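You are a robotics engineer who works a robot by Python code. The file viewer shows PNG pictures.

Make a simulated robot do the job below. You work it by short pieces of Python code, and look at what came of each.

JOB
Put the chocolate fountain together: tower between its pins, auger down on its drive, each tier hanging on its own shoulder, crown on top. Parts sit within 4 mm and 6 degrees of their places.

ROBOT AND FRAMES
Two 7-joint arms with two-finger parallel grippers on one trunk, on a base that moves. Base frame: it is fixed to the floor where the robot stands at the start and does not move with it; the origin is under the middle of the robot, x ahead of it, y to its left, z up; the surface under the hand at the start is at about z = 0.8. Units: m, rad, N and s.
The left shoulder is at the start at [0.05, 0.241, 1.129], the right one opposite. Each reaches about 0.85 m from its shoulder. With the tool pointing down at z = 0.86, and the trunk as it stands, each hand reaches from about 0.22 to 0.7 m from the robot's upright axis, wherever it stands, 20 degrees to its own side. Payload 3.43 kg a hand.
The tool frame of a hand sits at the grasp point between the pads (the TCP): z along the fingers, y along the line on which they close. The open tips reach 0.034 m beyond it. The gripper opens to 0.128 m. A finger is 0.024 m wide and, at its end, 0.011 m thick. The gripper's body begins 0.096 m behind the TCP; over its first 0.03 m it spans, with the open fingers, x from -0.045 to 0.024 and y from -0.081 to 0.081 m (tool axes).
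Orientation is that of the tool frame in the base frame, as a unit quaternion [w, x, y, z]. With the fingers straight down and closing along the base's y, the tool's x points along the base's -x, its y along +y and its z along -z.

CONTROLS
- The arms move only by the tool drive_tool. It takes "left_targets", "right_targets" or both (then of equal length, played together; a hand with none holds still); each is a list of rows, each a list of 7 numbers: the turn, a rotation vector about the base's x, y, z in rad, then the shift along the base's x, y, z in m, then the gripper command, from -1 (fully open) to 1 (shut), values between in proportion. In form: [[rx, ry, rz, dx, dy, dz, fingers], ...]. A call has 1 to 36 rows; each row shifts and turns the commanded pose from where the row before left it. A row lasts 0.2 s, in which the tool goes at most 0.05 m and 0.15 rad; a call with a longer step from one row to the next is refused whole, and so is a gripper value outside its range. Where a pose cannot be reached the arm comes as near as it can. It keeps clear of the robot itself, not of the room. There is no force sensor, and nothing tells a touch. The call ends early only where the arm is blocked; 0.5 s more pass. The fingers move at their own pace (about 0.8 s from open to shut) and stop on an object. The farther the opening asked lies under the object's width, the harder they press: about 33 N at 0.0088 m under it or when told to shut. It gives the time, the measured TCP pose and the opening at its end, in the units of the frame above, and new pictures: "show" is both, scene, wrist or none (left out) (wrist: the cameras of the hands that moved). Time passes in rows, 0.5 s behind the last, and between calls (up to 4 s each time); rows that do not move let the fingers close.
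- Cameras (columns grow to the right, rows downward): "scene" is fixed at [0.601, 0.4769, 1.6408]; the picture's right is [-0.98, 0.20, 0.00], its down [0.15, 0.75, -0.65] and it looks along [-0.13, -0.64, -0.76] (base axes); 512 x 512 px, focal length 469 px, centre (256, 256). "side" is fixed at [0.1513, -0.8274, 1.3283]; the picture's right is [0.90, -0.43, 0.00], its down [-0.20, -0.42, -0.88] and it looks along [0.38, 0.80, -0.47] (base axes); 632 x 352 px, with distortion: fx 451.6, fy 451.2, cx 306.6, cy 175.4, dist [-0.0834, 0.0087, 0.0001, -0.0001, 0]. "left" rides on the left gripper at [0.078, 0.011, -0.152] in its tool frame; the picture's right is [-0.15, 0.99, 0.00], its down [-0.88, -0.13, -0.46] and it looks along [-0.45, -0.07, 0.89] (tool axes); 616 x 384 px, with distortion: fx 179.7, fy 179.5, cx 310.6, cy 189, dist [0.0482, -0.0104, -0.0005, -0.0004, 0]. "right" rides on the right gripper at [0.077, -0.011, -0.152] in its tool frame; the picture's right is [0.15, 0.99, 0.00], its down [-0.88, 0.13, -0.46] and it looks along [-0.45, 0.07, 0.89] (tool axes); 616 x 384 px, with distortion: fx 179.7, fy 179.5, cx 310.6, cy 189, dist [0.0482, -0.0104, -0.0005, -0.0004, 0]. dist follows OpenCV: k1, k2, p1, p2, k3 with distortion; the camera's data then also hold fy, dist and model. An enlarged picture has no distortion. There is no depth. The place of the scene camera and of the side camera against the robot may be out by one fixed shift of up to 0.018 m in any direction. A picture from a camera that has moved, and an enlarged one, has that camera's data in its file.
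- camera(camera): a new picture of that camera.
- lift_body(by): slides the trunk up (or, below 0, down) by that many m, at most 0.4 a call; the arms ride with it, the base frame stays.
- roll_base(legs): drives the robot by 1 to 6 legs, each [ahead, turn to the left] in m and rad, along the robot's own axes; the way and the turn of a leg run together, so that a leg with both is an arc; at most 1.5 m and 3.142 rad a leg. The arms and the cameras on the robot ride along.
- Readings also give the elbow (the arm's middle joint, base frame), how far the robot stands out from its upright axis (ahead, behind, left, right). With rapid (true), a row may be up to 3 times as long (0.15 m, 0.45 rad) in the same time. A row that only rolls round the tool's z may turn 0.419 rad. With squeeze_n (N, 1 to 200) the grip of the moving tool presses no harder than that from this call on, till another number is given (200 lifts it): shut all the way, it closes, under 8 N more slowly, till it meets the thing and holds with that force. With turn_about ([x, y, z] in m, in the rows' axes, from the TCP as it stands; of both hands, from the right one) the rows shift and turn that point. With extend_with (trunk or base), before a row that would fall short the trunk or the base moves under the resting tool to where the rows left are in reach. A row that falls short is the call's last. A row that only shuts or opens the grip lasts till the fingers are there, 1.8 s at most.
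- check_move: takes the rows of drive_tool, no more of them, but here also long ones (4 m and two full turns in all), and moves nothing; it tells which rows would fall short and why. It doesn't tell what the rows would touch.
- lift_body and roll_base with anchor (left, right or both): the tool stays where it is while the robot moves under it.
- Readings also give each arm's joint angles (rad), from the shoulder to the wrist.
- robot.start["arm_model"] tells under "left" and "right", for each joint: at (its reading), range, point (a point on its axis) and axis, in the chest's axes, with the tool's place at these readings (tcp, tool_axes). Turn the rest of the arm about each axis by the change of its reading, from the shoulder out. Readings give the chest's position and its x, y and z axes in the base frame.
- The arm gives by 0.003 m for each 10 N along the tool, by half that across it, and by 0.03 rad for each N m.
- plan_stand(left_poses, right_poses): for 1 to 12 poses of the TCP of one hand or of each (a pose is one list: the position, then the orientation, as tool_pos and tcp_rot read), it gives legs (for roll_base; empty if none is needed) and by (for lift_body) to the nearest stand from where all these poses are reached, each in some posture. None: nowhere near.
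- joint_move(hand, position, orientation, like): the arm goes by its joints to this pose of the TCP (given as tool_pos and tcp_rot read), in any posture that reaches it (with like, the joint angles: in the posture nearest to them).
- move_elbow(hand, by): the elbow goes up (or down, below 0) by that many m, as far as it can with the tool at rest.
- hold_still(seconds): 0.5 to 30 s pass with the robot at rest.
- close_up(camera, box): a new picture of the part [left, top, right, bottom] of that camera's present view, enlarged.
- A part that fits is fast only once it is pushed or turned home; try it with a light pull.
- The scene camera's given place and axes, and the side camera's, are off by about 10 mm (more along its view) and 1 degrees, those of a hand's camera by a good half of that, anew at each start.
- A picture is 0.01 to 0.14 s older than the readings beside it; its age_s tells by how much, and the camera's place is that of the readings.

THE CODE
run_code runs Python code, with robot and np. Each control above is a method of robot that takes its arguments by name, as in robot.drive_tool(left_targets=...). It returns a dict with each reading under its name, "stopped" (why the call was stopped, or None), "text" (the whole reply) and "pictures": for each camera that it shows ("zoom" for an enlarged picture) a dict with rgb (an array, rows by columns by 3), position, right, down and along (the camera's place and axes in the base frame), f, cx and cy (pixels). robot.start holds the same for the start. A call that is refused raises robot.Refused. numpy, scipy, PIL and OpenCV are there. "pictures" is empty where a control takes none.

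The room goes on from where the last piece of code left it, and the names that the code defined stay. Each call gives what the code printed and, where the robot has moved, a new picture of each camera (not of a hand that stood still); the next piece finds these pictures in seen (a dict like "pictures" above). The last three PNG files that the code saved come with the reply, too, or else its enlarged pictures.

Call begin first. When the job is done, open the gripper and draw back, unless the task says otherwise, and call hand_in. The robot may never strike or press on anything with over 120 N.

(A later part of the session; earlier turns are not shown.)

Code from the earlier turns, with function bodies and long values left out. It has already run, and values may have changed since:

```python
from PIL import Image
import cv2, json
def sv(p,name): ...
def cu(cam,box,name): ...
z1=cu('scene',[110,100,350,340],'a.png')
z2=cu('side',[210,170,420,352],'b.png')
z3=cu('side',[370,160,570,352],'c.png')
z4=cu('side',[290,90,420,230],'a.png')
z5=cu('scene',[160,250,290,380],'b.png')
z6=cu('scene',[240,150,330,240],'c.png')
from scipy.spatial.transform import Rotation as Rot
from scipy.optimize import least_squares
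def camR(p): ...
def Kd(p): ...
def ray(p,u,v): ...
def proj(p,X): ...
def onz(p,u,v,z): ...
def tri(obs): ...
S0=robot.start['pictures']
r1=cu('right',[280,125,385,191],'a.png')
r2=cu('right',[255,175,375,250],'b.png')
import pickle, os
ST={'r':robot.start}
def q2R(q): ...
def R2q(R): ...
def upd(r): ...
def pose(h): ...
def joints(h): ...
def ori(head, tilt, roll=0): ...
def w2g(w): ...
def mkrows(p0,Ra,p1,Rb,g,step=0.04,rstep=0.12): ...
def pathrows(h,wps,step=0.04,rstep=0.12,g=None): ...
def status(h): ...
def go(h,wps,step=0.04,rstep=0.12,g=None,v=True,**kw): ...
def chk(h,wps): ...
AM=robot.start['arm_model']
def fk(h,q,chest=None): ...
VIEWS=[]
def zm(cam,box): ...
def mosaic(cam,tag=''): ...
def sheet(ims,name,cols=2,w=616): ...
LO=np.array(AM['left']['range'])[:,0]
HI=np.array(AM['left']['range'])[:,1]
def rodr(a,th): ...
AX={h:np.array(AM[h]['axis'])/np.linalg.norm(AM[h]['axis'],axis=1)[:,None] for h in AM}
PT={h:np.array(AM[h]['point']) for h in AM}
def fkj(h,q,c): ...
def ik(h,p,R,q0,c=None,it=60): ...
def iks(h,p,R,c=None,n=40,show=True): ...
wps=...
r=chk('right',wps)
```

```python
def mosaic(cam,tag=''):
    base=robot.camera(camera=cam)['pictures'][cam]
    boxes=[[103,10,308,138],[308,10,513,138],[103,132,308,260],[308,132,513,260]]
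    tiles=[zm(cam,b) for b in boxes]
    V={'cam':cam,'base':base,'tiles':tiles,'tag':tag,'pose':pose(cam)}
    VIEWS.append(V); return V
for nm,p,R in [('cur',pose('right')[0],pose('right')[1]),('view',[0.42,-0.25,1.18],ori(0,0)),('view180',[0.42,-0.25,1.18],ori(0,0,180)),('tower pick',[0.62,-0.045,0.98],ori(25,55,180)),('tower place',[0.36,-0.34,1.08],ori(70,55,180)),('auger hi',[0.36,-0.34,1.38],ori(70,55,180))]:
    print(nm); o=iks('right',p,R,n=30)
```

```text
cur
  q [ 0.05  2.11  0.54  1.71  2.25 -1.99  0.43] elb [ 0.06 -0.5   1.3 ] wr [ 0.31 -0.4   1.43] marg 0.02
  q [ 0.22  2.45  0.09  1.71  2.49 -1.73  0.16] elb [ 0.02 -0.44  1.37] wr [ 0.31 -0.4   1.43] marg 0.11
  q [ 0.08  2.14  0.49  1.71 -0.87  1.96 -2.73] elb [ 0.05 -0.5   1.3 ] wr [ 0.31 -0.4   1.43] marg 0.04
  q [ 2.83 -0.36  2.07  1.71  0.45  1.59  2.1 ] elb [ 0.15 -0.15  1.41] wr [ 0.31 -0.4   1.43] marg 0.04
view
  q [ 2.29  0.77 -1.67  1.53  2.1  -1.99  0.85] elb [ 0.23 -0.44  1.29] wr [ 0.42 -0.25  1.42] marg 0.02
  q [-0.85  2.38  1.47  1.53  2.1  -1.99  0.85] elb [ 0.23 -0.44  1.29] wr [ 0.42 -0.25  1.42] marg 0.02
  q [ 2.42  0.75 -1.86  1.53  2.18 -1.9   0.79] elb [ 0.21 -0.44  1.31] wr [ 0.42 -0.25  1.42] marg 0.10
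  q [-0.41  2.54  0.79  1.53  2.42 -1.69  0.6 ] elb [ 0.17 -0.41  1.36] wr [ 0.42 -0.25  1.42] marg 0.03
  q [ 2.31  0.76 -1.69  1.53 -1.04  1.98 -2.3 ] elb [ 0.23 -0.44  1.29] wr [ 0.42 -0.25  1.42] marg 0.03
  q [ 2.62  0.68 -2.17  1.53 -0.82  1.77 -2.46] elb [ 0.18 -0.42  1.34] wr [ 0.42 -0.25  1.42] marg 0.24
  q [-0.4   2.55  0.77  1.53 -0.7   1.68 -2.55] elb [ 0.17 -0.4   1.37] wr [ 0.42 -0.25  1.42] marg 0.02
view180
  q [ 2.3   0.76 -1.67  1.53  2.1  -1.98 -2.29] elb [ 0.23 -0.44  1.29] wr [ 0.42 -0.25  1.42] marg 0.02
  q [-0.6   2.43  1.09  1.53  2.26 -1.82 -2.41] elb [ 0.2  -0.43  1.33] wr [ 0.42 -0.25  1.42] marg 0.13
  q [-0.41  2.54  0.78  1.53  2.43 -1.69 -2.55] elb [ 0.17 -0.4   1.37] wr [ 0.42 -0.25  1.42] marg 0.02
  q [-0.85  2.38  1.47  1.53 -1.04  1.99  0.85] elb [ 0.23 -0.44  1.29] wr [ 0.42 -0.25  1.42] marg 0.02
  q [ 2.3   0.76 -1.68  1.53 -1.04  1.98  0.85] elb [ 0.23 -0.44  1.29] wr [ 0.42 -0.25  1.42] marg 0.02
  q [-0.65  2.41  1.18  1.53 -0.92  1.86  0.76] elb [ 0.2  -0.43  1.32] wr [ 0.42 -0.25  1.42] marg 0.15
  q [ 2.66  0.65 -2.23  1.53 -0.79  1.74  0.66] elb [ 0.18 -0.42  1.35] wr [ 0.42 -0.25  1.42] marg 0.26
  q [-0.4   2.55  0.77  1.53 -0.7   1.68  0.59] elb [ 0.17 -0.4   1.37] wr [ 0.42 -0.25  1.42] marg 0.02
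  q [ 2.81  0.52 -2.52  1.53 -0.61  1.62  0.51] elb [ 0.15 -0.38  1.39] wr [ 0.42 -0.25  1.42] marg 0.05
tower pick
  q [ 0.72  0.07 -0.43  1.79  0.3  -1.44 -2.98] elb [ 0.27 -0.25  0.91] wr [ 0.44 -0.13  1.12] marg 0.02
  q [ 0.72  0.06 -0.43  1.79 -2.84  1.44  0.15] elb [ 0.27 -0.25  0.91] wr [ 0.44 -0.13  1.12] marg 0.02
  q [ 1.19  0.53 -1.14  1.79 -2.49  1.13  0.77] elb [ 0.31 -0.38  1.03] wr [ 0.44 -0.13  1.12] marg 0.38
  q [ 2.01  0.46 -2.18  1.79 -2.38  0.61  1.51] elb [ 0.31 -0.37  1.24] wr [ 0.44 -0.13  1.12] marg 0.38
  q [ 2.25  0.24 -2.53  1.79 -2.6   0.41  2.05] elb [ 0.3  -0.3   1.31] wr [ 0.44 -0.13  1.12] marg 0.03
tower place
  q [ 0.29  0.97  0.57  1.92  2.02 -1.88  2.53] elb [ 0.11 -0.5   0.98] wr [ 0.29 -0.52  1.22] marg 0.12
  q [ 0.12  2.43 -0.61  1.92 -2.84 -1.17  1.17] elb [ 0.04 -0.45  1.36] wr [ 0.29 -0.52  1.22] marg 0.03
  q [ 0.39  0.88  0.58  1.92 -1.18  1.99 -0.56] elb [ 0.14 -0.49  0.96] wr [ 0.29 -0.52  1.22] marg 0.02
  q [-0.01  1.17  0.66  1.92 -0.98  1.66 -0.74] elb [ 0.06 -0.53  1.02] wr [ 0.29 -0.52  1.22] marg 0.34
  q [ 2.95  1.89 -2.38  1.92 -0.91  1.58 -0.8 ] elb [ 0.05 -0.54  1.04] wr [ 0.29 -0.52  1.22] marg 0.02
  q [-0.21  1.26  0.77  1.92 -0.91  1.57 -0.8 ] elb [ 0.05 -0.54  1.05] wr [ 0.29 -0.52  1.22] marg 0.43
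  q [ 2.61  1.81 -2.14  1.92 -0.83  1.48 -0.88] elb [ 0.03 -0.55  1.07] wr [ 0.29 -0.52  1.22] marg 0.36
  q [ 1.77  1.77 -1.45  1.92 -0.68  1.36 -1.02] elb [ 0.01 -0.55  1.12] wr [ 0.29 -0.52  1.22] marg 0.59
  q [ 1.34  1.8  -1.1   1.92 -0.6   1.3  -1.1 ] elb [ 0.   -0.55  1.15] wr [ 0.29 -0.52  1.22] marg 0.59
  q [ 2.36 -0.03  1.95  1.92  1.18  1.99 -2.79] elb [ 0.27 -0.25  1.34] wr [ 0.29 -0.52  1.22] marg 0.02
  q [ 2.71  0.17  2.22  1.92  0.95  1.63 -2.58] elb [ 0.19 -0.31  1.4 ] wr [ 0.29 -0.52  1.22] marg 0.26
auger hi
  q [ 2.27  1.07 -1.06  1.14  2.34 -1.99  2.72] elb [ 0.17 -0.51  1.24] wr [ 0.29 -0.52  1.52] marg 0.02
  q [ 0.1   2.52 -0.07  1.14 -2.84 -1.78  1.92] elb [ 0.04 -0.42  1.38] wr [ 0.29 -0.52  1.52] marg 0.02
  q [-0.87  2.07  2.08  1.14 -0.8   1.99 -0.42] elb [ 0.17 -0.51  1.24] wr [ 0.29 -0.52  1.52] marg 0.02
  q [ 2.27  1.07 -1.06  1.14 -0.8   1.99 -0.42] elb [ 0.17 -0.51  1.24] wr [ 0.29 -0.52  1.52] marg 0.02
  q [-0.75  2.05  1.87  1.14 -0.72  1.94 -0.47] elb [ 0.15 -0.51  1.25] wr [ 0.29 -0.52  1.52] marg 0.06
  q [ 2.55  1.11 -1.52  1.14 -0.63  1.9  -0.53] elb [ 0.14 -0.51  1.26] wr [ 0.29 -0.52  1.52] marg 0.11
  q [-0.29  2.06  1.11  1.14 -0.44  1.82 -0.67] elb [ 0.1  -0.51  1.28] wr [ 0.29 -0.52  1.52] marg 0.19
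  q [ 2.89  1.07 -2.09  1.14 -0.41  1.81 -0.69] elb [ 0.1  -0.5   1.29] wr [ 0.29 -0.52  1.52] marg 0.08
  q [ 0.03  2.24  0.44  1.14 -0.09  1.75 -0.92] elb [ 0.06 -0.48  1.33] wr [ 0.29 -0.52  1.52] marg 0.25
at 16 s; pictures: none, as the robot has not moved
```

```python
pT=np.array([0.42,-0.30,1.22]);RT=ori(25,35,180)
q,pts=ik('right',pT,RT,[2.3,0.9,-1.7,1.6,-1.1,1.6,0.7]); print(q,pts)
qa=joints('right')
for s in np.linspace(0,1,9):
    p_,R_,pts_=fk('right',qa+(q-qa)*s); print(np.round(p_,2),np.round(pts_[3],2),np.round(pts_[5],2))
def jm(h,p,R,like):
    r=upd(robot.joint_move(hand=h,position=[float(x) for x in p],orientation=R2q(R),like=[float(x) for x in like])); status(h); return r
try:
    r=jm('right',pT,RT,q); print(r['text'])
except robot.Refused as e: print('refused',e)
```

```text
[ 2.4525  1.2138 -1.6067  1.8719 -1.1949  1.6295  0.3374] [[ 0.0494 -0.177   1.1298]
 [ 0.0494 -0.2414  1.1298]
 [ 0.07   -0.3285  1.1549]
 [ 0.1307 -0.5248  1.2275]
 [ 0.1894 -0.482   1.2932]
 [ 0.2973 -0.3572  1.4133]
 [ 0.3259 -0.3439  1.3683]]
[ 0.31 -0.4   1.19] [ 0.06 -0.5   1.3 ] [ 0.31 -0.4   1.43]
[ 0.3  -0.44  1.18] [ 0.02 -0.52  1.26] [ 0.27 -0.46  1.42]
[ 0.3  -0.45  1.17] [ 0.01 -0.54  1.22] [ 0.25 -0.5   1.39]
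[ 0.32 -0.45  1.15] [ 0.01 -0.55  1.18] [ 0.25 -0.52  1.36]
[ 0.34 -0.43  1.14] [ 0.04 -0.55  1.15] [ 0.26 -0.52  1.35]
[ 0.37 -0.4   1.15] [ 0.07 -0.55  1.14] [ 0.29 -0.49  1.34]
[ 0.4  -0.36  1.17] [ 0.1  -0.55  1.16] [ 0.3  -0.45  1.36]
[ 0.41 -0.32  1.19] [ 0.13 -0.54  1.19] [ 0.31 -0.41  1.39]
[ 0.42 -0.3   1.22] [ 0.13 -0.52  1.23] [ 0.3  -0.36  1.41]
right p [ 0.4205 -0.3007  1.2216] z [ 0.5182  0.2377 -0.8216] x [0.7447 0.3471 0.5701] open 0.1279 q [ 2.367  1.208 -1.499  1.869 -1.218  1.667  0.354] elb [ 0.1388 -0.5241  1.2196] chest 1.1283 t 20.8
time_s: 20.8
left_tool_pos: [0.4511, 0.3313, 1.1196]
left_tcp_rot: [0.022, 0.962, -0.083, 0.258]
left_opening: 0.1281
left_joint angles: [2.162, 1.288, -1.555, 2.005, 1.688, -1.585, -2.567]
left_elbow: [0.1401, 0.5334, 1.186]
right_tool_pos: [0.4205, -0.3007, 1.2216]
right_tcp_rot: [-0.063, 0.932, 0.206, 0.292]
right_opening: 0.1279
right_joint angles: [2.367, 1.208, -1.499, 1.869, -1.218, 1.667, 0.354]
right_elbow: [0.1388, -0.5241, 1.2196]
trunk travel left (down, up): [-0.3, 0.101]
robot x, y, heading: [-0.002, -0.0001, -0.003]
stands out: [0.489, 0.28, 0.596, 0.587]
chest position: [-0.0003, 0.0006, 1.1283]
chest axes: [[1.0, 0.0, -0.0001], [0.0, 1.0, -0.0001], [0.0001, 0.0001, 1.0]]
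at 21 s; pictures: scene, right, side
```

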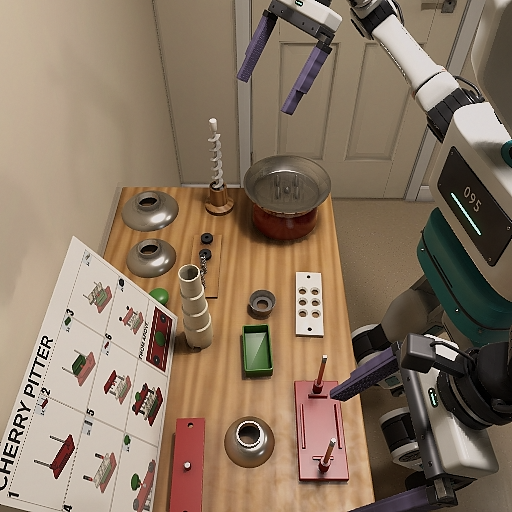

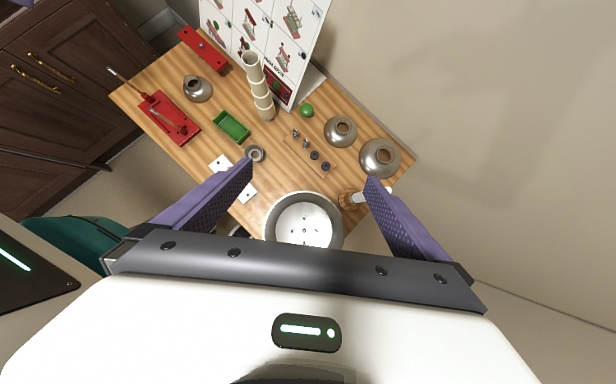

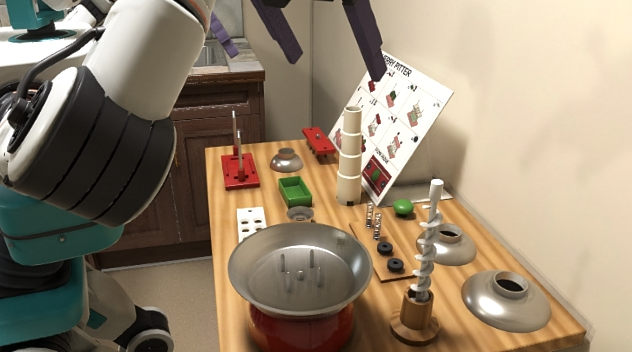

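```python
mosaic('right')
wps=[([0.36,-0.37,1.08],ori(50,30,180)),([0.48,-0.14,1.09],ori(30,40,180)),([0.52,-0.28,1.11],ori(-10,35,180)),([0.45,-0.18,1.12],ori(0,0,180)),([0.45,-0.15,1.12],ori(0,0,110)),([0.44,-0.18,1.12],ori(0,0,30)),([0.44,-0.18,1.12],ori(0,0,140)),([0.44,-0.2,1.12],ori(0,0,240))]
r=chk('right',wps)
if 'every row is in reach' in r['text']:
    for i,w in enumerate(wps):
        go('right',[w])
        if i!=6: mosaic('right')
    sheet([V['base']['rgb'] for V in VIEWS[-7:]],'a.png')
```

```text
every row is in reach
right p [ 0.3576 -0.3694  1.0779] z [ 0.322   0.3883 -0.8635] x [0.5571 0.6597 0.5044] open 0.1279 q [ 2.126  1.665 -1.546  2.035 -1.117  1.618 -0.372] elb [ 0.0402 -0.5526  1.125 ] chest 1.1283 t 22.2
   err mm [-2.4  0.6 -2.1] deg [ 0.3677 -0.0172 -0.0498]
right p [ 0.4813 -0.1408  1.0909] z [ 0.5585  0.3187 -0.7659] x [0.663  0.3834 0.643 ] open 0.1279 q [ 2.135  0.953 -1.709  2.119 -1.566  1.129  0.721] elb [ 0.2156 -0.4842  1.2306] chest 1.1278 t 24.2
   err mm [ 1.3 -0.8  0.9] deg [-0.1359 -0.0938 -0.095 ]
right p [ 0.5217 -0.2795  1.1082] z [ 0.5639 -0.0978 -0.82  ] x [ 0.8083 -0.1384  0.5723] open 0.1279 q [ 2.243  0.972 -1.815  1.929 -1.656  1.461  1.105] elb [ 0.1978 -0.4849  1.2455] chest 1.1285 t 25.9
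   err mm [ 1.7  0.5 -1.8] deg [-0.0421  0.0968  0.245 ]
right p [ 0.4509 -0.1787  1.122 ] z [-0.002 -0.004 -1.   ] x [ 1.    -0.002 -0.002] open 0.1279 q [ 2.199  0.609 -1.728  1.538 -1.063  1.798  0.942] elb [ 0.2676 -0.4002  1.2805] chest 1.128 t 27.6
   err mm [0.9 1.3 2. ] deg [-0.2292  0.1146 -0.1146]
right p [ 0.4475 -0.1512  1.1199] z [ 0.001   0.0056 -1.    ] x [0.3427 0.9394 0.0056] open 0.1279 q [ 2.117  0.562 -1.613  1.534 -1.107  1.824 -0.195] elb [ 0.2849 -0.3874  1.2734] chest 1.1283 t 30.3
   err mm [-2.5 -1.2 -0.1] deg [ 0.3193 -0.0563 -0.0441]
right p [ 0.4404 -0.179   1.12  ] z [ 0.0014 -0.0024 -1.    ] x [-0.8678  0.4969 -0.0024] open 0.1279 q [ 2.143  0.641 -1.634  1.587 -1.101  1.84  -1.625] elb [ 0.2705 -0.4105  1.2647] chest 1.1266 t 33.1
   err mm [0.4 1.  0. ] deg [-0.1404 -0.0811  0.2036]
right p [ 0.4411 -0.1813  1.12  ] z [-0.0008  0.0082 -1.    ] x [0.7703 0.6377 0.0046] open 0.1279 q [ 2.337  0.618 -1.915  1.592 -0.956  1.689  0.213] elb [ 0.2438 -0.4048  1.3068] chest 1.1303 t 37.0
   err mm [ 1.1 -1.3  0. ] deg [ 0.4698  0.0491 -0.3764]
right p [ 0.4401 -0.1994  1.1203] z [-0.0017  0.001  -1.    ] x [ 0.5023 -0.8647 -0.0017] open 0.1279 q [ 2.525  0.586 -2.192  1.613 -0.82   1.574  1.819] elb [ 0.2127 -0.3978  1.3417] chest 1.1296 t 40.4
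   err mm [0.1 0.6 0.3] deg [0.0573 0.0992 0.155 ]
at 40 s; pictures: scene, right, side, a.png
```

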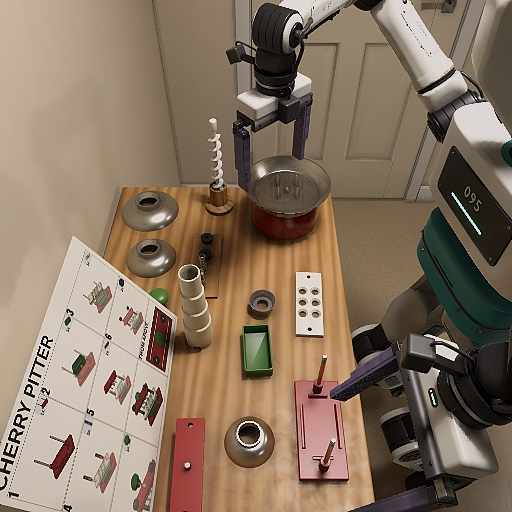

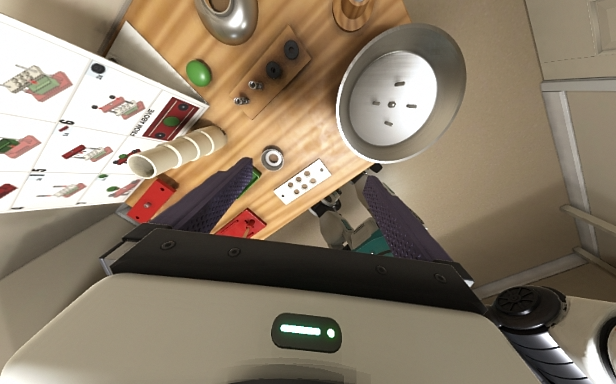

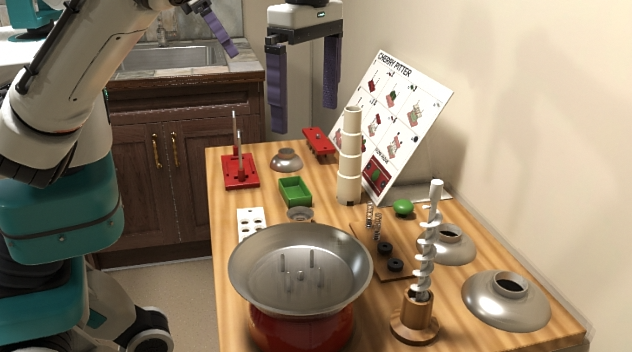

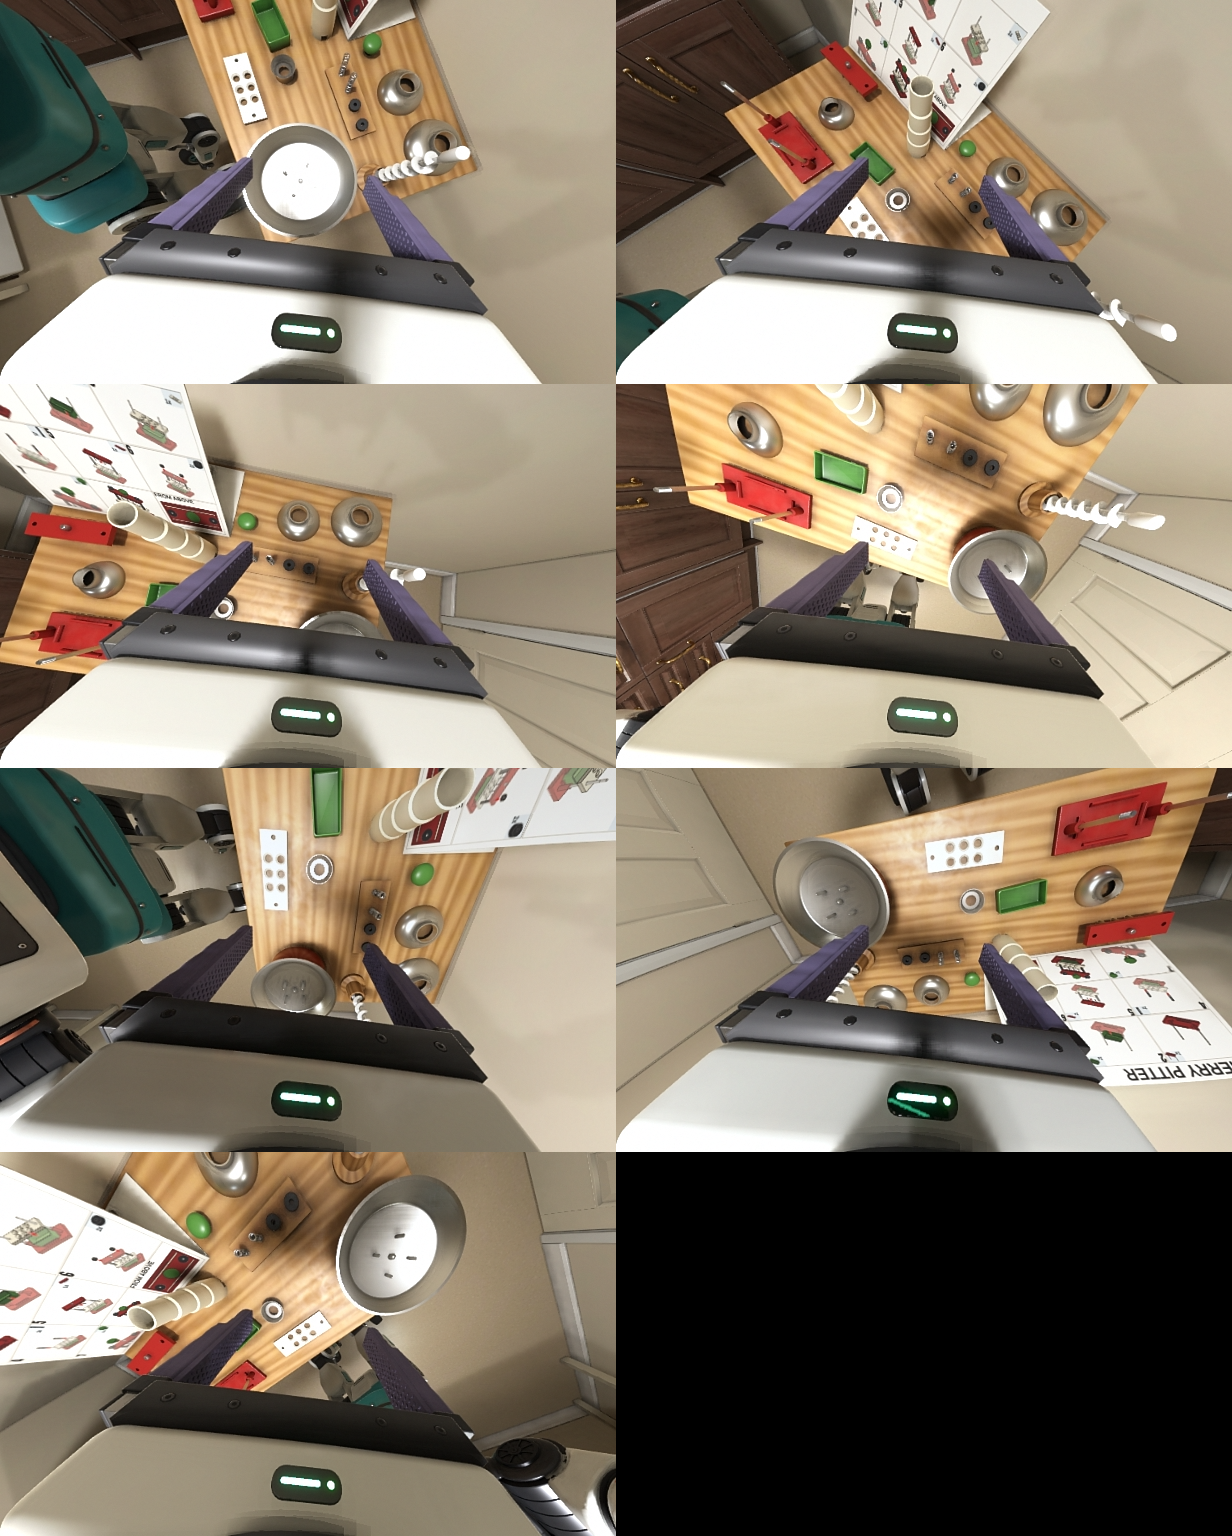

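```python
pickle.dump(VIEWS,open('views.pkl','wb'))
sift=cv2.SIFT_create(contrastThreshold=0.02)
def rays_n(p,uv):
    return np.c_[(uv[:,0]-p['cx'])/p['f'],(uv[:,1]-p['cy'])/p.get('fy',p['f']),np.ones(len(uv))]
for V in VIEWS:
    N=[];D=[];F=[]
    for t in V['tiles']:
        g=cv2.cvtColor(t['rgb'],cv2.COLOR_RGB2GRAY)
        kp,de=sift.detectAndCompute(g,None)
        if de is None: continue
        k=[i for i,x in enumerate(kp) if x.size<25]
        uv=np.array([kp[i].pt for i in k])-0.25; de=de[k]
        if len(k)==0: continue
        n=rays_n(t,uv); w=n@camR(t).T; X=t['position']+w*((0.8-t['position'][2])/w[:,2])[:,None]
        ok=(w[:,2]<0)&(X[:,0]>0.15)&(X[:,0]<1.6)&(np.abs(X[:,1])<1.0)
        de=np.sqrt(de/de.sum(1,keepdims=True))
        N.append(n[ok]);D.append(de[ok]);F.append(np.full(ok.sum(),t['f']))
    V['n']=np.vstack(N);V['d']=np.vstack(D).astype(np.float32);V['F']=np.concatenate(F)
    V['R']=camR(V['tiles'][0]);V['p']=np.array(V['tiles'][0]['position'])
print([(V['cam'],len(V['n'])) for V in VIEWS])
M=[]
for i,A in enumerate(VIEWS):
    wa=A['n']@A['R'].T; wa/=np.linalg.norm(wa,axis=1)[:,None]
    for j,B in enumerate(VIEWS[:i]):
        wb=B['n']@B['R'].T; wb/=np.linalg.norm(wb,axis=1)[:,None]
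        S=A['d']@B['d'].T
        b=S.argmax(1); a=np.arange(len(b)); s1=S[a,b]; mutual=S.argmax(0)[b]==a
        S2=S.copy(); S2[a,b]=0; s2=S2.max(1)
        ok=mutual&(np.sqrt(2-2*np.minimum(s1,1))<0.8*np.sqrt(2-2*np.minimum(s2,1)))
        c=0
        for ia,ib in zip(a[ok],b[ok]):
            n=np.cross(wa[ia],wb[ib]); nn=np.linalg.norm(n)
            if nn<0.1: continue
            d=B['p']-A['p']; dist=abs(d@n)/nn; ta=np.cross(d,wb[ib])@n/nn**2
            X=A['p']+ta*wa[ia]
            if dist<0.02 and ta>0.22 and 0.76<X[2]<1.12 and 0.2<X[0]<0.95 and -0.6<X[1]<0.45: M.append((i,ia,j,ib,X)); c+=1
print(len(M))
par={}
def find(x):
    while par.setdefault(x,x)!=x: par[x]=par[par[x]]; x=par[x]
    return x
for i,ia,j,ib,X in M: par[find((i,ia))]=find((j,ib))
tr={}
for k in list(par): tr.setdefault(find(k),[]).append(k)
TR=[t for t in tr.values() if len(set(v for v,_ in t))==len(t) and len(t)>=3]
print(len(TR),np.bincount([len(t) for t in TR]),np.bincount([v for t in TR for v,_ in t]))
```

```text
[('left', 1364), ('right', 1173), ('left', 1779), ('left', 1488), ('left', 1358), ('left', 1207), ('left', 1993), ('left', 1704), ('left', 1913), ('left', 1383), ('scene', 1906), ('side', 1700), ('right', 1544), ('right', 1181), ('right', 1689), ('right', 1136), ('right', 1008), ('right', 966), ('right', 1396), ('right', 966)]
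6148
736 [  0   0   0 320 154  98  69  37  29  17   8   2   2] [118  49 179 227 188  70 308 274 242 149 187  93 186  90 263 147  63  96 204 117]
at 40 s; pictures: none, as the robot has not moved
```

```python
from scipy.sparse import lil_matrix
CAMS=['left','right','scene','side']
def runBA(TR,x0=None,sp=0.0007,sr=0.0025,spx=0.7):
    ov=np.array([v for t in TR for v,_ in t]); ot=np.array([k for k,t in enumerate(TR) for _ in t])
    on=np.array([VIEWS[v]['n'][i][:2] for t in TR for v,i in t]); of=np.array([VIEWS[v]['F'][i] for t in TR for v,i in t])
    nV=len(VIEWS); ci=np.array([CAMS.index(V['cam']) for V in VIEWS])
    Rv=np.array([V['R'] for V in VIEWS]); pv=np.array([V['p'] for V in VIEWS])
    X0=[]
    for t in TR:
        A=np.zeros((3,3));b=np.zeros(3)
        for v,i in t:
            r=Rv[v]@VIEWS[v]['n'][i]; r/=np.linalg.norm(r); P=np.eye(3)-np.outer(r,r);A+=P;b+=P@pv[v]
        X0.append(np.linalg.solve(A,b))
    nc=24+6*nV
    x=np.r_[np.zeros(nc) if x0 is None else x0[:nc],np.ravel(X0)]
    def resid(x):
        C=x[:24].reshape(4,6);E=x[24:nc].reshape(nV,6);X=x[nc:].reshape(-1,3)
        R=Rot.from_rotvec(E[:,:3]).as_matrix()@Rv
        # per-view noise turns about the TCP for hand cameras
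        piv=np.array([V['pose'][0] if V['pose'] is not None else V['p'] for V in VIEWS])
        p=piv+Rot.from_rotvec(E[:,:3]).apply(pv-piv)+E[:,3:]+np.einsum('vij,vj->vi',R,C[ci,3:])
        R=R@Rot.from_rotvec(C[ci,:3]).as_matrix()
        Xc=np.einsum('nji,nj->ni',R[ov],X[ot]-p[ov])
        return (Xc[:,:2]/Xc[:,2:]-on)*of[:,None]
    pw=np.r_[np.tile([1/0.02]*3+[1/0.012]*3,4),np.concatenate([[1/sr]*3+[1/sp]*3 if V['pose'] is not None else [1e5]*6 for V in VIEWS])]
    import scipy.sparse as sps, scipy.sparse.linalg as spl
    n=len(ov)
    for it in range(25):
        r=resid(x); e=np.linalg.norm(r,axis=1); s=max(spx,8*0.6**it); w=1/(1+(e/(1.5*s))**2)/spx**2
        rows=[];cols=[];vals=[]
        def add(idx,colof):
            xx=x.copy(); xx[idx]+=1e-6; d=(resid(xx)-r)/1e-6
            rows.append(np.arange(2*n));cols.append(np.repeat(colof,2));vals.append(d.ravel())
        for k in range(6):
            add(np.arange(4)*6+k,ci[ov]*6+k); add(24+np.arange(nV)*6+k,24+ov*6+k)
        for k in range(3): add(nc+np.arange(len(TR))*3+k,nc+ot*3+k)
        J=sps.csr_matrix((np.concatenate(vals),(np.concatenate(rows),np.concatenate(cols))),shape=(2*n,len(x)))
        W=sps.diags(np.repeat(w,2)); P=np.r_[pw**2,np.full(len(x)-nc,10.)]
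        H=(J.T@W@J+sps.diags(P)).tocsc(); g=J.T@W@r.ravel()+np.r_[pw**2*x[:nc],np.zeros(len(x)-nc)]
        x=x-spl.spsolve(H,g)
    r=resid(x); e=np.linalg.norm(r,axis=1)
    cov=np.linalg.inv(H.toarray())[:24,:24]
    print('median px',np.median(e),'frac<1.5',np.mean(e<1.5))
    for k,c in enumerate(CAMS):
        print(c,'rot deg',np.degrees(x[6*k:6*k+3]),'t mm',x[6*k+3:6*k+6]*1000,' sd',np.round(np.degrees(np.sqrt(np.diag(cov))[6*k:6*k+3]),2),np.round(1000*np.sqrt(np.diag(cov))[6*k+3:6*k+6],2))
    E=x[24:nc].reshape(nV,6)
    print(np.round(np.c_[np.degrees(E[:,:3]),E[:,3:]*1000],2))
    return x,x[nc:].reshape(-1,3),e,ot
xb,XB,eb,otb=runBA(TR)
```

```text
median px 0.38090082727938335 frac<1.5 0.8172307692307692
left rot deg [-0.1536 -0.0487  0.2762] t mm [ 0.9872 -2.7839 -4.526 ]  sd [0.06 0.06 0.08] [0.36 0.44 0.85]
right rot deg [-0.0976 -1.1329 -0.5155] t mm [ 5.9214 -1.2822 -5.6636]  sd [0.06 0.06 0.08] [0.38 0.42 0.86]
scene rot deg [-0.1969  0.1517 -0.303 ] t mm [ -7.1013 -10.76   -30.4689]  sd [0.05 0.07 0.06] [1.13 1.02 1.14]
side rot deg [ 0.2496 -0.7497 -0.2741] t mm [  2.9916 -18.6792   2.9239]  sd [0.08 0.09 0.08] [1.63 1.71 1.28]
[[-0.04  0.02 -0.1  -0.68 -0.55  0.92]
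 [-0.06 -0.16 -0.09 -0.15 -0.19  0.71]
 [-0.    0.04  0.   -0.    0.52 -0.86]
 [ 0.01  0.08  0.05  0.22 -0.17 -0.54]
 [-0.06  0.08  0.01 -0.18  0.18 -1.23]
 [-0.07  0.08 -0.04 -0.62 -0.01 -0.42]
 [-0.09 -0.    0.21 -0.56  0.5  -0.02]
 [ 0.01  0.11 -0.09 -0.49 -0.27 -0.14]
 [ 0.02 -0.01 -0.13 -0.27 -1.24  0.9 ]
 [-0.03 -0.1   0.04  0.86  0.75  1.2 ]
 [ 0.    0.    0.    0.    0.    0.  ]
 [ 0.   -0.    0.    0.    0.    0.  ]
 [-0.05 -0.04  0.04  0.24 -0.59 -0.24]
 [ 0.04 -0.17 -0.04  0.72  0.31  0.55]
 [-0.05  0.04 -0.07  0.22  0.   -0.75]
 [ 0.06  0.05  0.   -0.67 -0.1   0.42]
 [ 0.17 -0.13  0.03  0.21  0.65 -0.01]
 [-0.03 -0.05 -0.03  0.34 -0.07 -0.27]
 [ 0.01 -0.    0.01  0.24 -0.26  0.14]
 [ 0.02 -0.02  0.04  0.51  0.48 -0.51]]
at 40 s; pictures: none, as the robot has not moved
```

```python
CAL={c:xb[6*k:6*k+6].copy() for k,c in enumerate(CAMS)}
def fix(p,cam,E=None,piv=None):
    q=dict(p); R=camR(p); pos=np.array(p['position'],float)
    if E is not None and piv is not None:
        dR=Rot.from_rotvec(E[:3]).as_matrix(); R=dR@R; pos=piv+dR@(pos-piv)+E[3:]
    pos=pos+R@CAL[cam][3:]; R=R@Rot.from_rotvec(CAL[cam][:3]).as_matrix()
    q['position']=pos;q['right'],q['down'],q['along']=R.T; q['cam']=cam
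    return q
EB=xb[24:24+6*len(VIEWS)].reshape(-1,6)
TILES=[]
for k,V in enumerate(VIEWS):
    for t in V['tiles']:
        q=fix(t,V['cam'],EB[k],V['pose'][0] if V['pose'] is not None else None); q['vid']=k; TILES.append(q)
Z1,Z5,Z6=[fix(z,'scene') for z in(z1,z5,z6)]; Z2,Z3,Z4=[fix(z,'side') for z in(z2,z3,z4)]
R1,R2=[fix(z,'right',EB[1],VIEWS[1]['pose'][0]) for z in (r1,r2)]
print('drive',tri([(Z6,266,213),(Z2,288,192),(R1,312,204)]))
PINS=[tri([(Z6,214,143),(Z2,324,186),(R1,246,249)]),tri([(Z6,319,143),(Z2,264,194),(R1,286,152)]),tri([(Z6,217,213),(Z2,309,144),(R1,342,282)]),tri([(Z6,326,213),(Z2,253,157),(R1,386,188)])]
for p in PINS: print('pin',p)
print(np.mean([p[0] for p in PINS],0))
print('auger top',tri([(Z1,219,44),(Z3,255,39)]))
print('tower top',tri([(Z5,116,90),(Z4,310,47)]))
print('crown',tri([(Z5,405,195),(Z4,179,307)]))
print('tierL',tri([(Z1,80,211),(Z3,391,217)]))
print('tierM',tri([(Z1,83,314),(Z3,276,124)]))
print('tierS',tri([(fix(S0['scene'],'scene'),249,433),(Z4,143,153)]))
print('table corner',tri([(fix(S0['scene'],'scene'),122,187),(Z3,537,308)]))
def crop(p,X,half,out=300):
    # virtual camera looking at X, upright, spanning +-half metres
    d=np.array(X)-p['position']; L=np.linalg.norm(d); a=d/L
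    r=np.cross(a,[0,0,1.]); r=r/np.linalg.norm(r) if np.linalg.norm(r)>1e-3 else np.array([0,-1.,0]); dn=np.cross(a,r)
    f=out/2*L/half; q={'position':p['position'],'right':r,'down':dn,'along':a,'f':f,'cx':out/2-.5,'cy':out/2-.5,'cam':p.get('cam')}
    u,v=np.meshgrid(np.arange(out),np.arange(out))
    W=p['position']+np.c_[(u.ravel()-q['cx'])/f,(v.ravel()-q['cy'])/f,np.ones(u.size)]@np.array([r,dn,a])
    uv=proj(p,W).astype(np.float32) if p.get('dist') is not None else pj(p,W).astype(np.float32)
    q['rgb']=cv2.remap(p['rgb'],uv[:,0].reshape(out,out),uv[:,1].reshape(out,out),cv2.INTER_CUBIC); return q
def pj(p,X):
    if p.get('dist') is not None: return proj(p,X)
    Xc=(np.atleast_2d(X)-p['position'])@np.array([p['right'],p['down'],p['along']]).T
    return np.c_[Xc[:,0]/Xc[:,2]*p['f']+p['cx'],Xc[:,1]/Xc[:,2]*p.get('fy',p['f'])+p['cy']]
def sees(p,X,m=20):
    if (np.array(X)-p['position'])@p['along']<0.05: return False
    u,v=pj(p,X)[0]; H,W=p['rgb'].shape[:2]; return m<u<W-m and m<v<H-m
def circ(c,r,n=72,R=np.eye(3)):
    a=np.linspace(0,2*np.pi,n,endpoint=False); return np.array(c)+np.c_[r*np.cos(a),r*np.sin(a),0*a]@R.T
def draw(p,sets,col=(0,255,0),im=None):
    im=p['rgb'].copy() if im is None else im
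    for X in sets:
        for u,v in pj(p,X):
            if abs(u)<3000 and abs(v)<3000: cv2.circle(im,(int(round(u*16)),int(round(v*16))),8,col,-1,cv2.LINE_AA,4)
    return im
```

```text
drive (array([ 0.3632, -0.3412,  0.9114]), array([0.0002, 0.0017, 0.0017]))
pin (array([ 0.3808, -0.3677,  0.9308]), array([0.0005, 0.0019, 0.0016]))
pin (array([ 0.3368, -0.3586,  0.9315]), array([0.0005, 0.0016, 0.0015]))
pin (array([ 0.3896, -0.3228,  0.9336]), array([0.0016, 0.0035, 0.0035]))
pin (array([ 0.3454, -0.315 ,  0.9317]), array([0.0007, 0.0019, 0.0017]))
[ 0.3631 -0.341   0.9319]
auger top (array([ 0.5228, -0.4225,  1.0652]), array([0.0005, 0.0005]))
tower top (array([ 0.6214, -0.0324,  1.0264]), array([0.0011, 0.0011]))
crown (array([ 0.4766, -0.0827,  0.8343]), array([0.0009, 0.0009]))
tierL (array([ 0.7031, -0.4398,  0.8445]), array([0.0002, 0.0002]))
tierM (array([ 0.7084, -0.2738,  0.8432]), array([0.0001, 0.0001]))
tierS (array([0.5594, 0.1975, 0.8446]), array([0.0004, 0.0004]))
table corner (array([ 0.7738, -0.5483,  0.8024]), array([0.0004, 0.0004]))
at 40 s; pictures: none, as the robot has not moved
```

```python
from scipy.ndimage import map_coordinates, gaussian_filter
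def gimg(p):
    if 'g' not in p: p['g']=np.stack([gaussian_filter(p['rgb'][...,k].astype(float),0.7) for k in range(3)])
    return p['g']
def edges(p,X,Xn,win):
    # X points on the curve, Xn points a bit along the curve; search +-win px along the normal
    u=pj(p,X); t=pj(p,Xn)-u; t/=np.linalg.norm(t,axis=1)[:,None]+1e-12; n=np.c_[t[:,1],-t[:,0]]
    s=np.arange(-win-1,win+1.01,0.25); P=u[:,None,:]+n[:,None,:]*s[None,:,None]
    G=gimg(p); H,W=G.shape[1:]
    I=np.stack([map_coordinates(G[k],[P[...,1],P[...,0]],order=1,mode='nearest') for k in range(3)])
    d=np.linalg.norm(I[...,8:]-I[...,:-8],axis=0); ss=s[4:-4]
    k=(d*np.exp(-0.5*(ss/(1.2*win))**2)).argmax(1); st=d[np.arange(len(k)),k]
    ok=(k>0)&(k<len(ss)-1)&(u[:,0]>win)&(u[:,0]<W-win)&(u[:,1]>win)&(u[:,1]<H-win)&(st>14)
    return u+n*ss[k][:,None],n,ok
def fitcirc(pics,c,r,wins=(3,2,1.2),n=60,fixz=False,v=True,mask=None):
    # wins in mm
    x=np.r_[c,r].astype(float); a=np.linspace(0,2*np.pi,n,endpoint=False)
    P=lambda x,a:x[:3]+np.c_[x[3]*np.cos(a),x[3]*np.sin(a),0*a]
    z0=x[2]
    for w in wins:
        obs=[]
        for p in pics:
            L=(x[:3]-p['position'])@p['along']; sc=p['f']/L/1000
            e,nn,ok=edges(p,P(x,a),P(x,a+0.01),max(1.5,w*sc))
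            if mask is not None: ok&=mask(p,P(x,a),x)
            obs.append((p,a[ok],e[ok],nn[ok],sc))
        def res(x): return np.concatenate([((pj(p,P(x,aa))-e)*nn).sum(1)/sc for p,aa,e,nn,sc in obs if len(aa)]+[[(x[2]-z0)*(1e6 if fixz else 10)]])
        s=least_squares(res,x,loss='cauchy',f_scale=0.4,x_scale=1e-3); x=s.x
    if v: print('c',x[:3],'r %.4f'%x[3],'med mm %.2f'%np.median(np.abs(s.fun)),'n',len(s.fun))
    return x
def tiles_of(X,m=25,cams=('left','right')): return [t for t in TILES if t['cam'] in cams and sees(t,X,m)]
def showfit(pics,X,half,sets,name,cols=5,out=260):
    ims=[]
    for p in pics:
        q=crop(p,X,half,out); im=draw(q,sets); cv2.putText(im,str(p.get('vid',''))+p['cam'][0],(3,15),0,0.5,(255,0,0),1); ims.append(im)
    sheet(ims,name,cols,out)
X=[0.6214,-0.0324,1.0264]; T=tiles_of(X,15,CAMS); showfit(T,X,0.035,[circ(X,0.017,24)],'a.png')
X=[0.363,-0.341,0.92]; T=tiles_of(X,15,CAMS); showfit(T,X,0.05,[[p[0] for p in PINS]+[[0.3632,-0.3412,0.9114]]],'b.png',4,320)
X=[0.7031,-0.4398,0.8445]; T=tiles_of(X,15,CAMS); showfit(T,X,0.045,[circ(X,0.026,24)],'c.png')
```

```text
at 40 s; pictures: a.png, b.png, c.png
```

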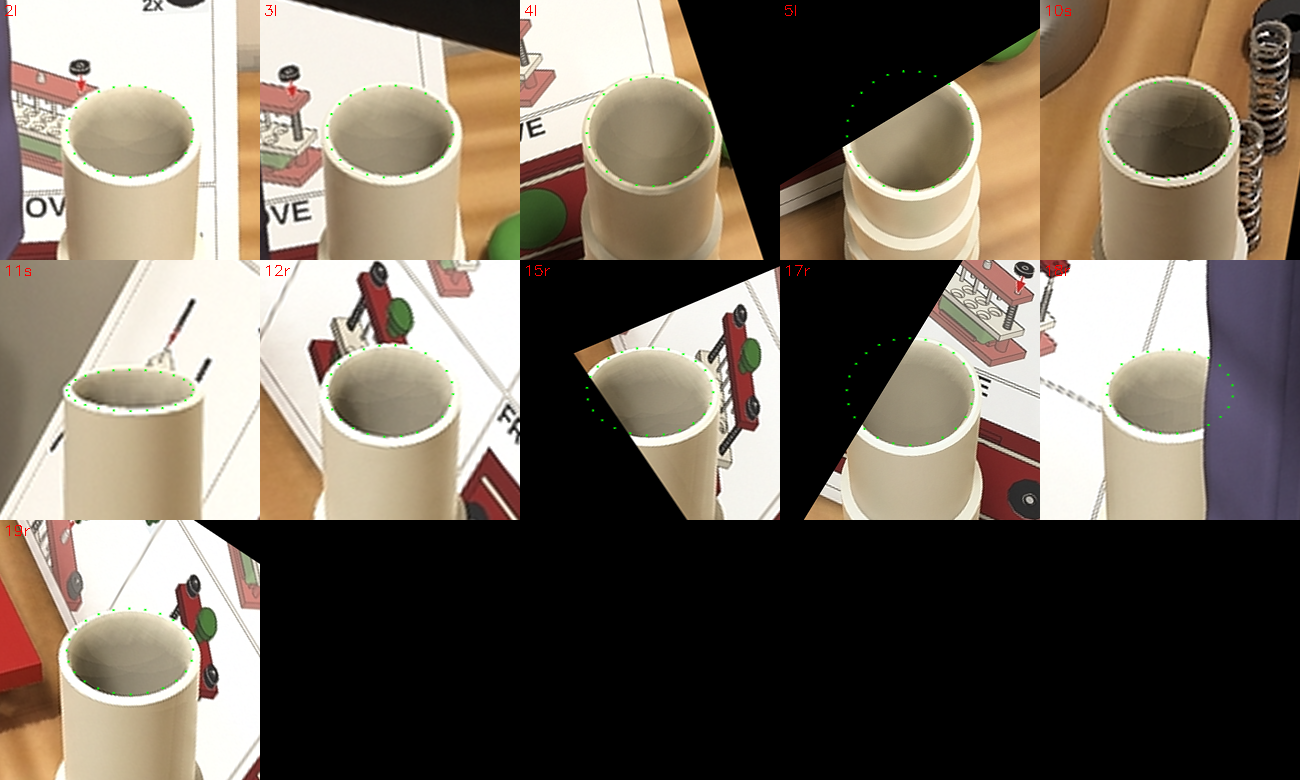

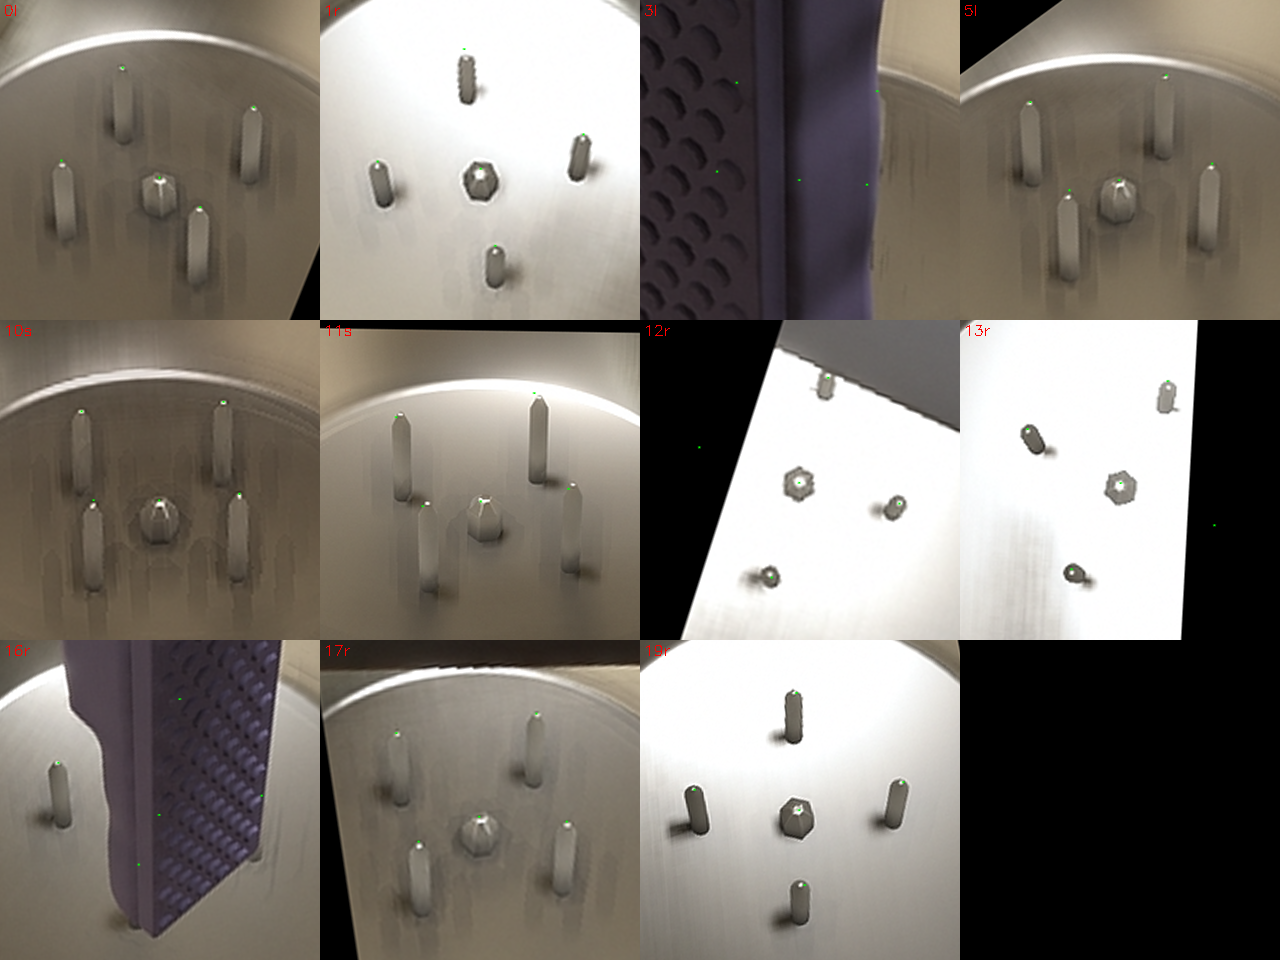

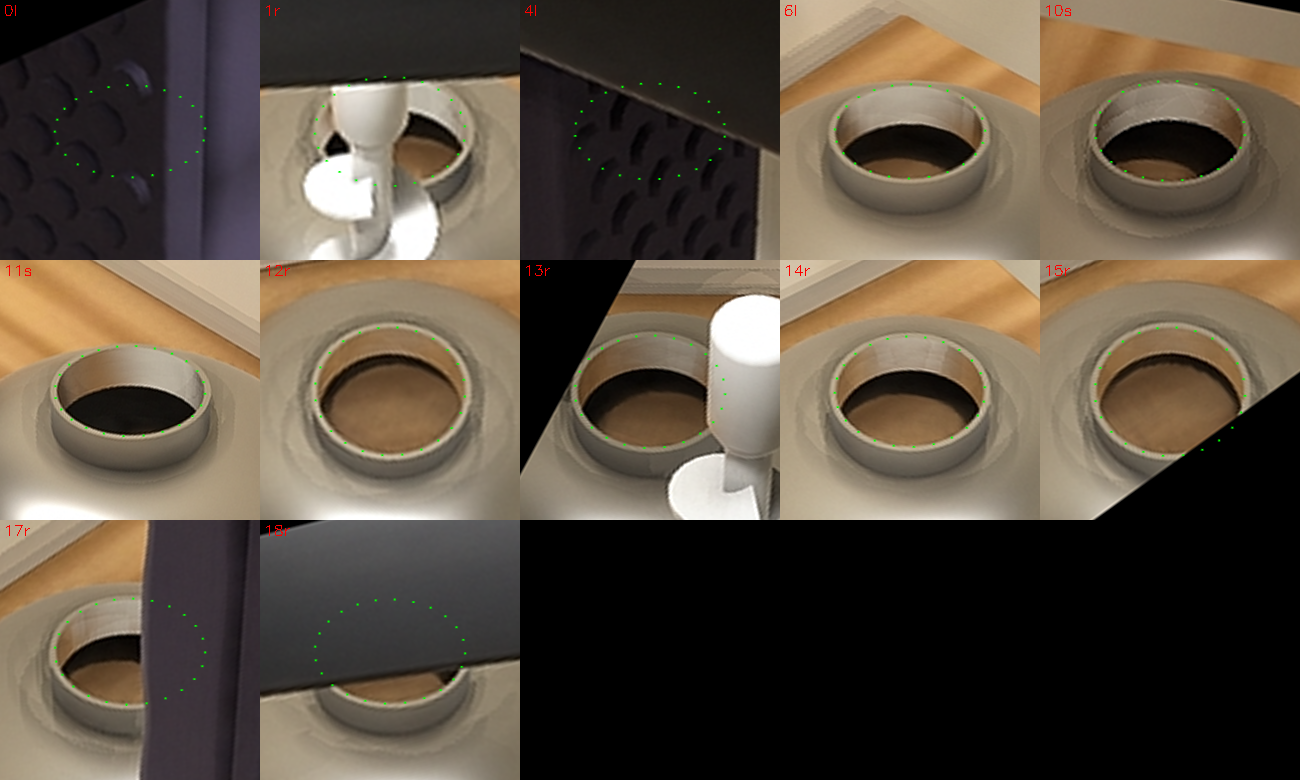

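```python
def zat(cam,X,half=None,scale=6):
    base=robot.camera(camera=cam)['pictures'][cam]; b=fix(base,cam)
    u,v=pj(b,X)[0]; H,W=base['rgb'].shape[:2]
    if half is not None:
        L=(np.array(X)-b['position'])@b['along']; scale=min(6,H/(2*half*b['f']/L))
    w,h=W/scale,H/scale
    x0=np.clip(u-w/2,0,W-w); y0=np.clip(v-h/2,0,H-h)
    return fix(zm(cam,[x0,y0,x0+w,y0+h]),cam)
def prof(p,c,z0,z1,half,ppm=4,grid=True):
    d=np.array(c[:2])-p['position'][:2]; d/=np.linalg.norm(d); r=np.array([d[1],-d[0],0])
    W=int(2*half*1000*ppm);H=int((z1-z0)*1000*ppm)
    u,v=np.meshgrid(np.arange(W),np.arange(H))
    X=np.array([c[0],c[1],0])+((u.ravel()-W/2)/ppm/1000)[:,None]*r; X[:,2]=z1-v.ravel()/ppm/1000
    uv=pj(p,X).astype(np.float32); im=cv2.remap(p['rgb'],uv[:,0].reshape(H,W),uv[:,1].reshape(H,W),cv2.INTER_CUBIC)
    if grid:
        for z in np.arange(np.ceil(z0*100)/100,z1,0.01):
            y=int(round((z1-z)*1000*ppm)); cv2.putText(im,'%d'%round(z*1000),(0,y+4),0,0.35,(0,0,255),1)
            for s in np.arange(-0.1,0.1,0.005):
                x=int(round(W/2+s*1000*ppm))
                if 25<x<W: cv2.circle(im,(x,y),1,(255,0,0) if abs(s)<1e-4 else ((0,200,0) if abs(round(s*1000))%10==0 else (0,0,255)),-1)
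    return im
def hcat(ims,name):
    H=max(i.shape[0] for i in ims); Image.fromarray(np.hstack([np.pad(i,((0,H-i.shape[0]),(0,4),(0,0))) for i in ims])).save(name)
TW=np.array([0.6212,-0.0324]); AU=np.array([0.5228,-0.4225]); BW=np.array([0.3631,-0.341])
a=zat('side',[*TW,0.91],0.12); b=zat('side',[*AU,0.93],0.15); c=zat('scene',[*AU,0.93],0.13); d=zat('scene',[*TW,0.91],0.1)
hcat([prof(a,TW,0.78,1.08,0.04),prof(d,TW,0.78,1.08,0.04),prof(b,AU,0.78,1.08,0.04),prof(c,AU,0.78,1.08,0.04)],'a.png')
TL=np.array([0.7031,-0.4398]);TM=np.array([0.7084,-0.2738]);TS=np.array([0.5594,0.1975]);CR=np.array([0.4766,-0.0827])
ims=[prof(zat('side',[*c,0.82],0.05),c,0.77,0.87,0.08,4) for c in (TL,TM,TS,CR)]
sheet(ims,'b.png',2,640)
ims=[prof(zat('scene',[*c,0.82],0.08),c,0.74,0.89,0.08,4) for c in (TL,TM,TS,CR)]
sheet(ims,'c.png',2,640)
```

```text
at 40 s; pictures: a.png, b.png, c.png
```

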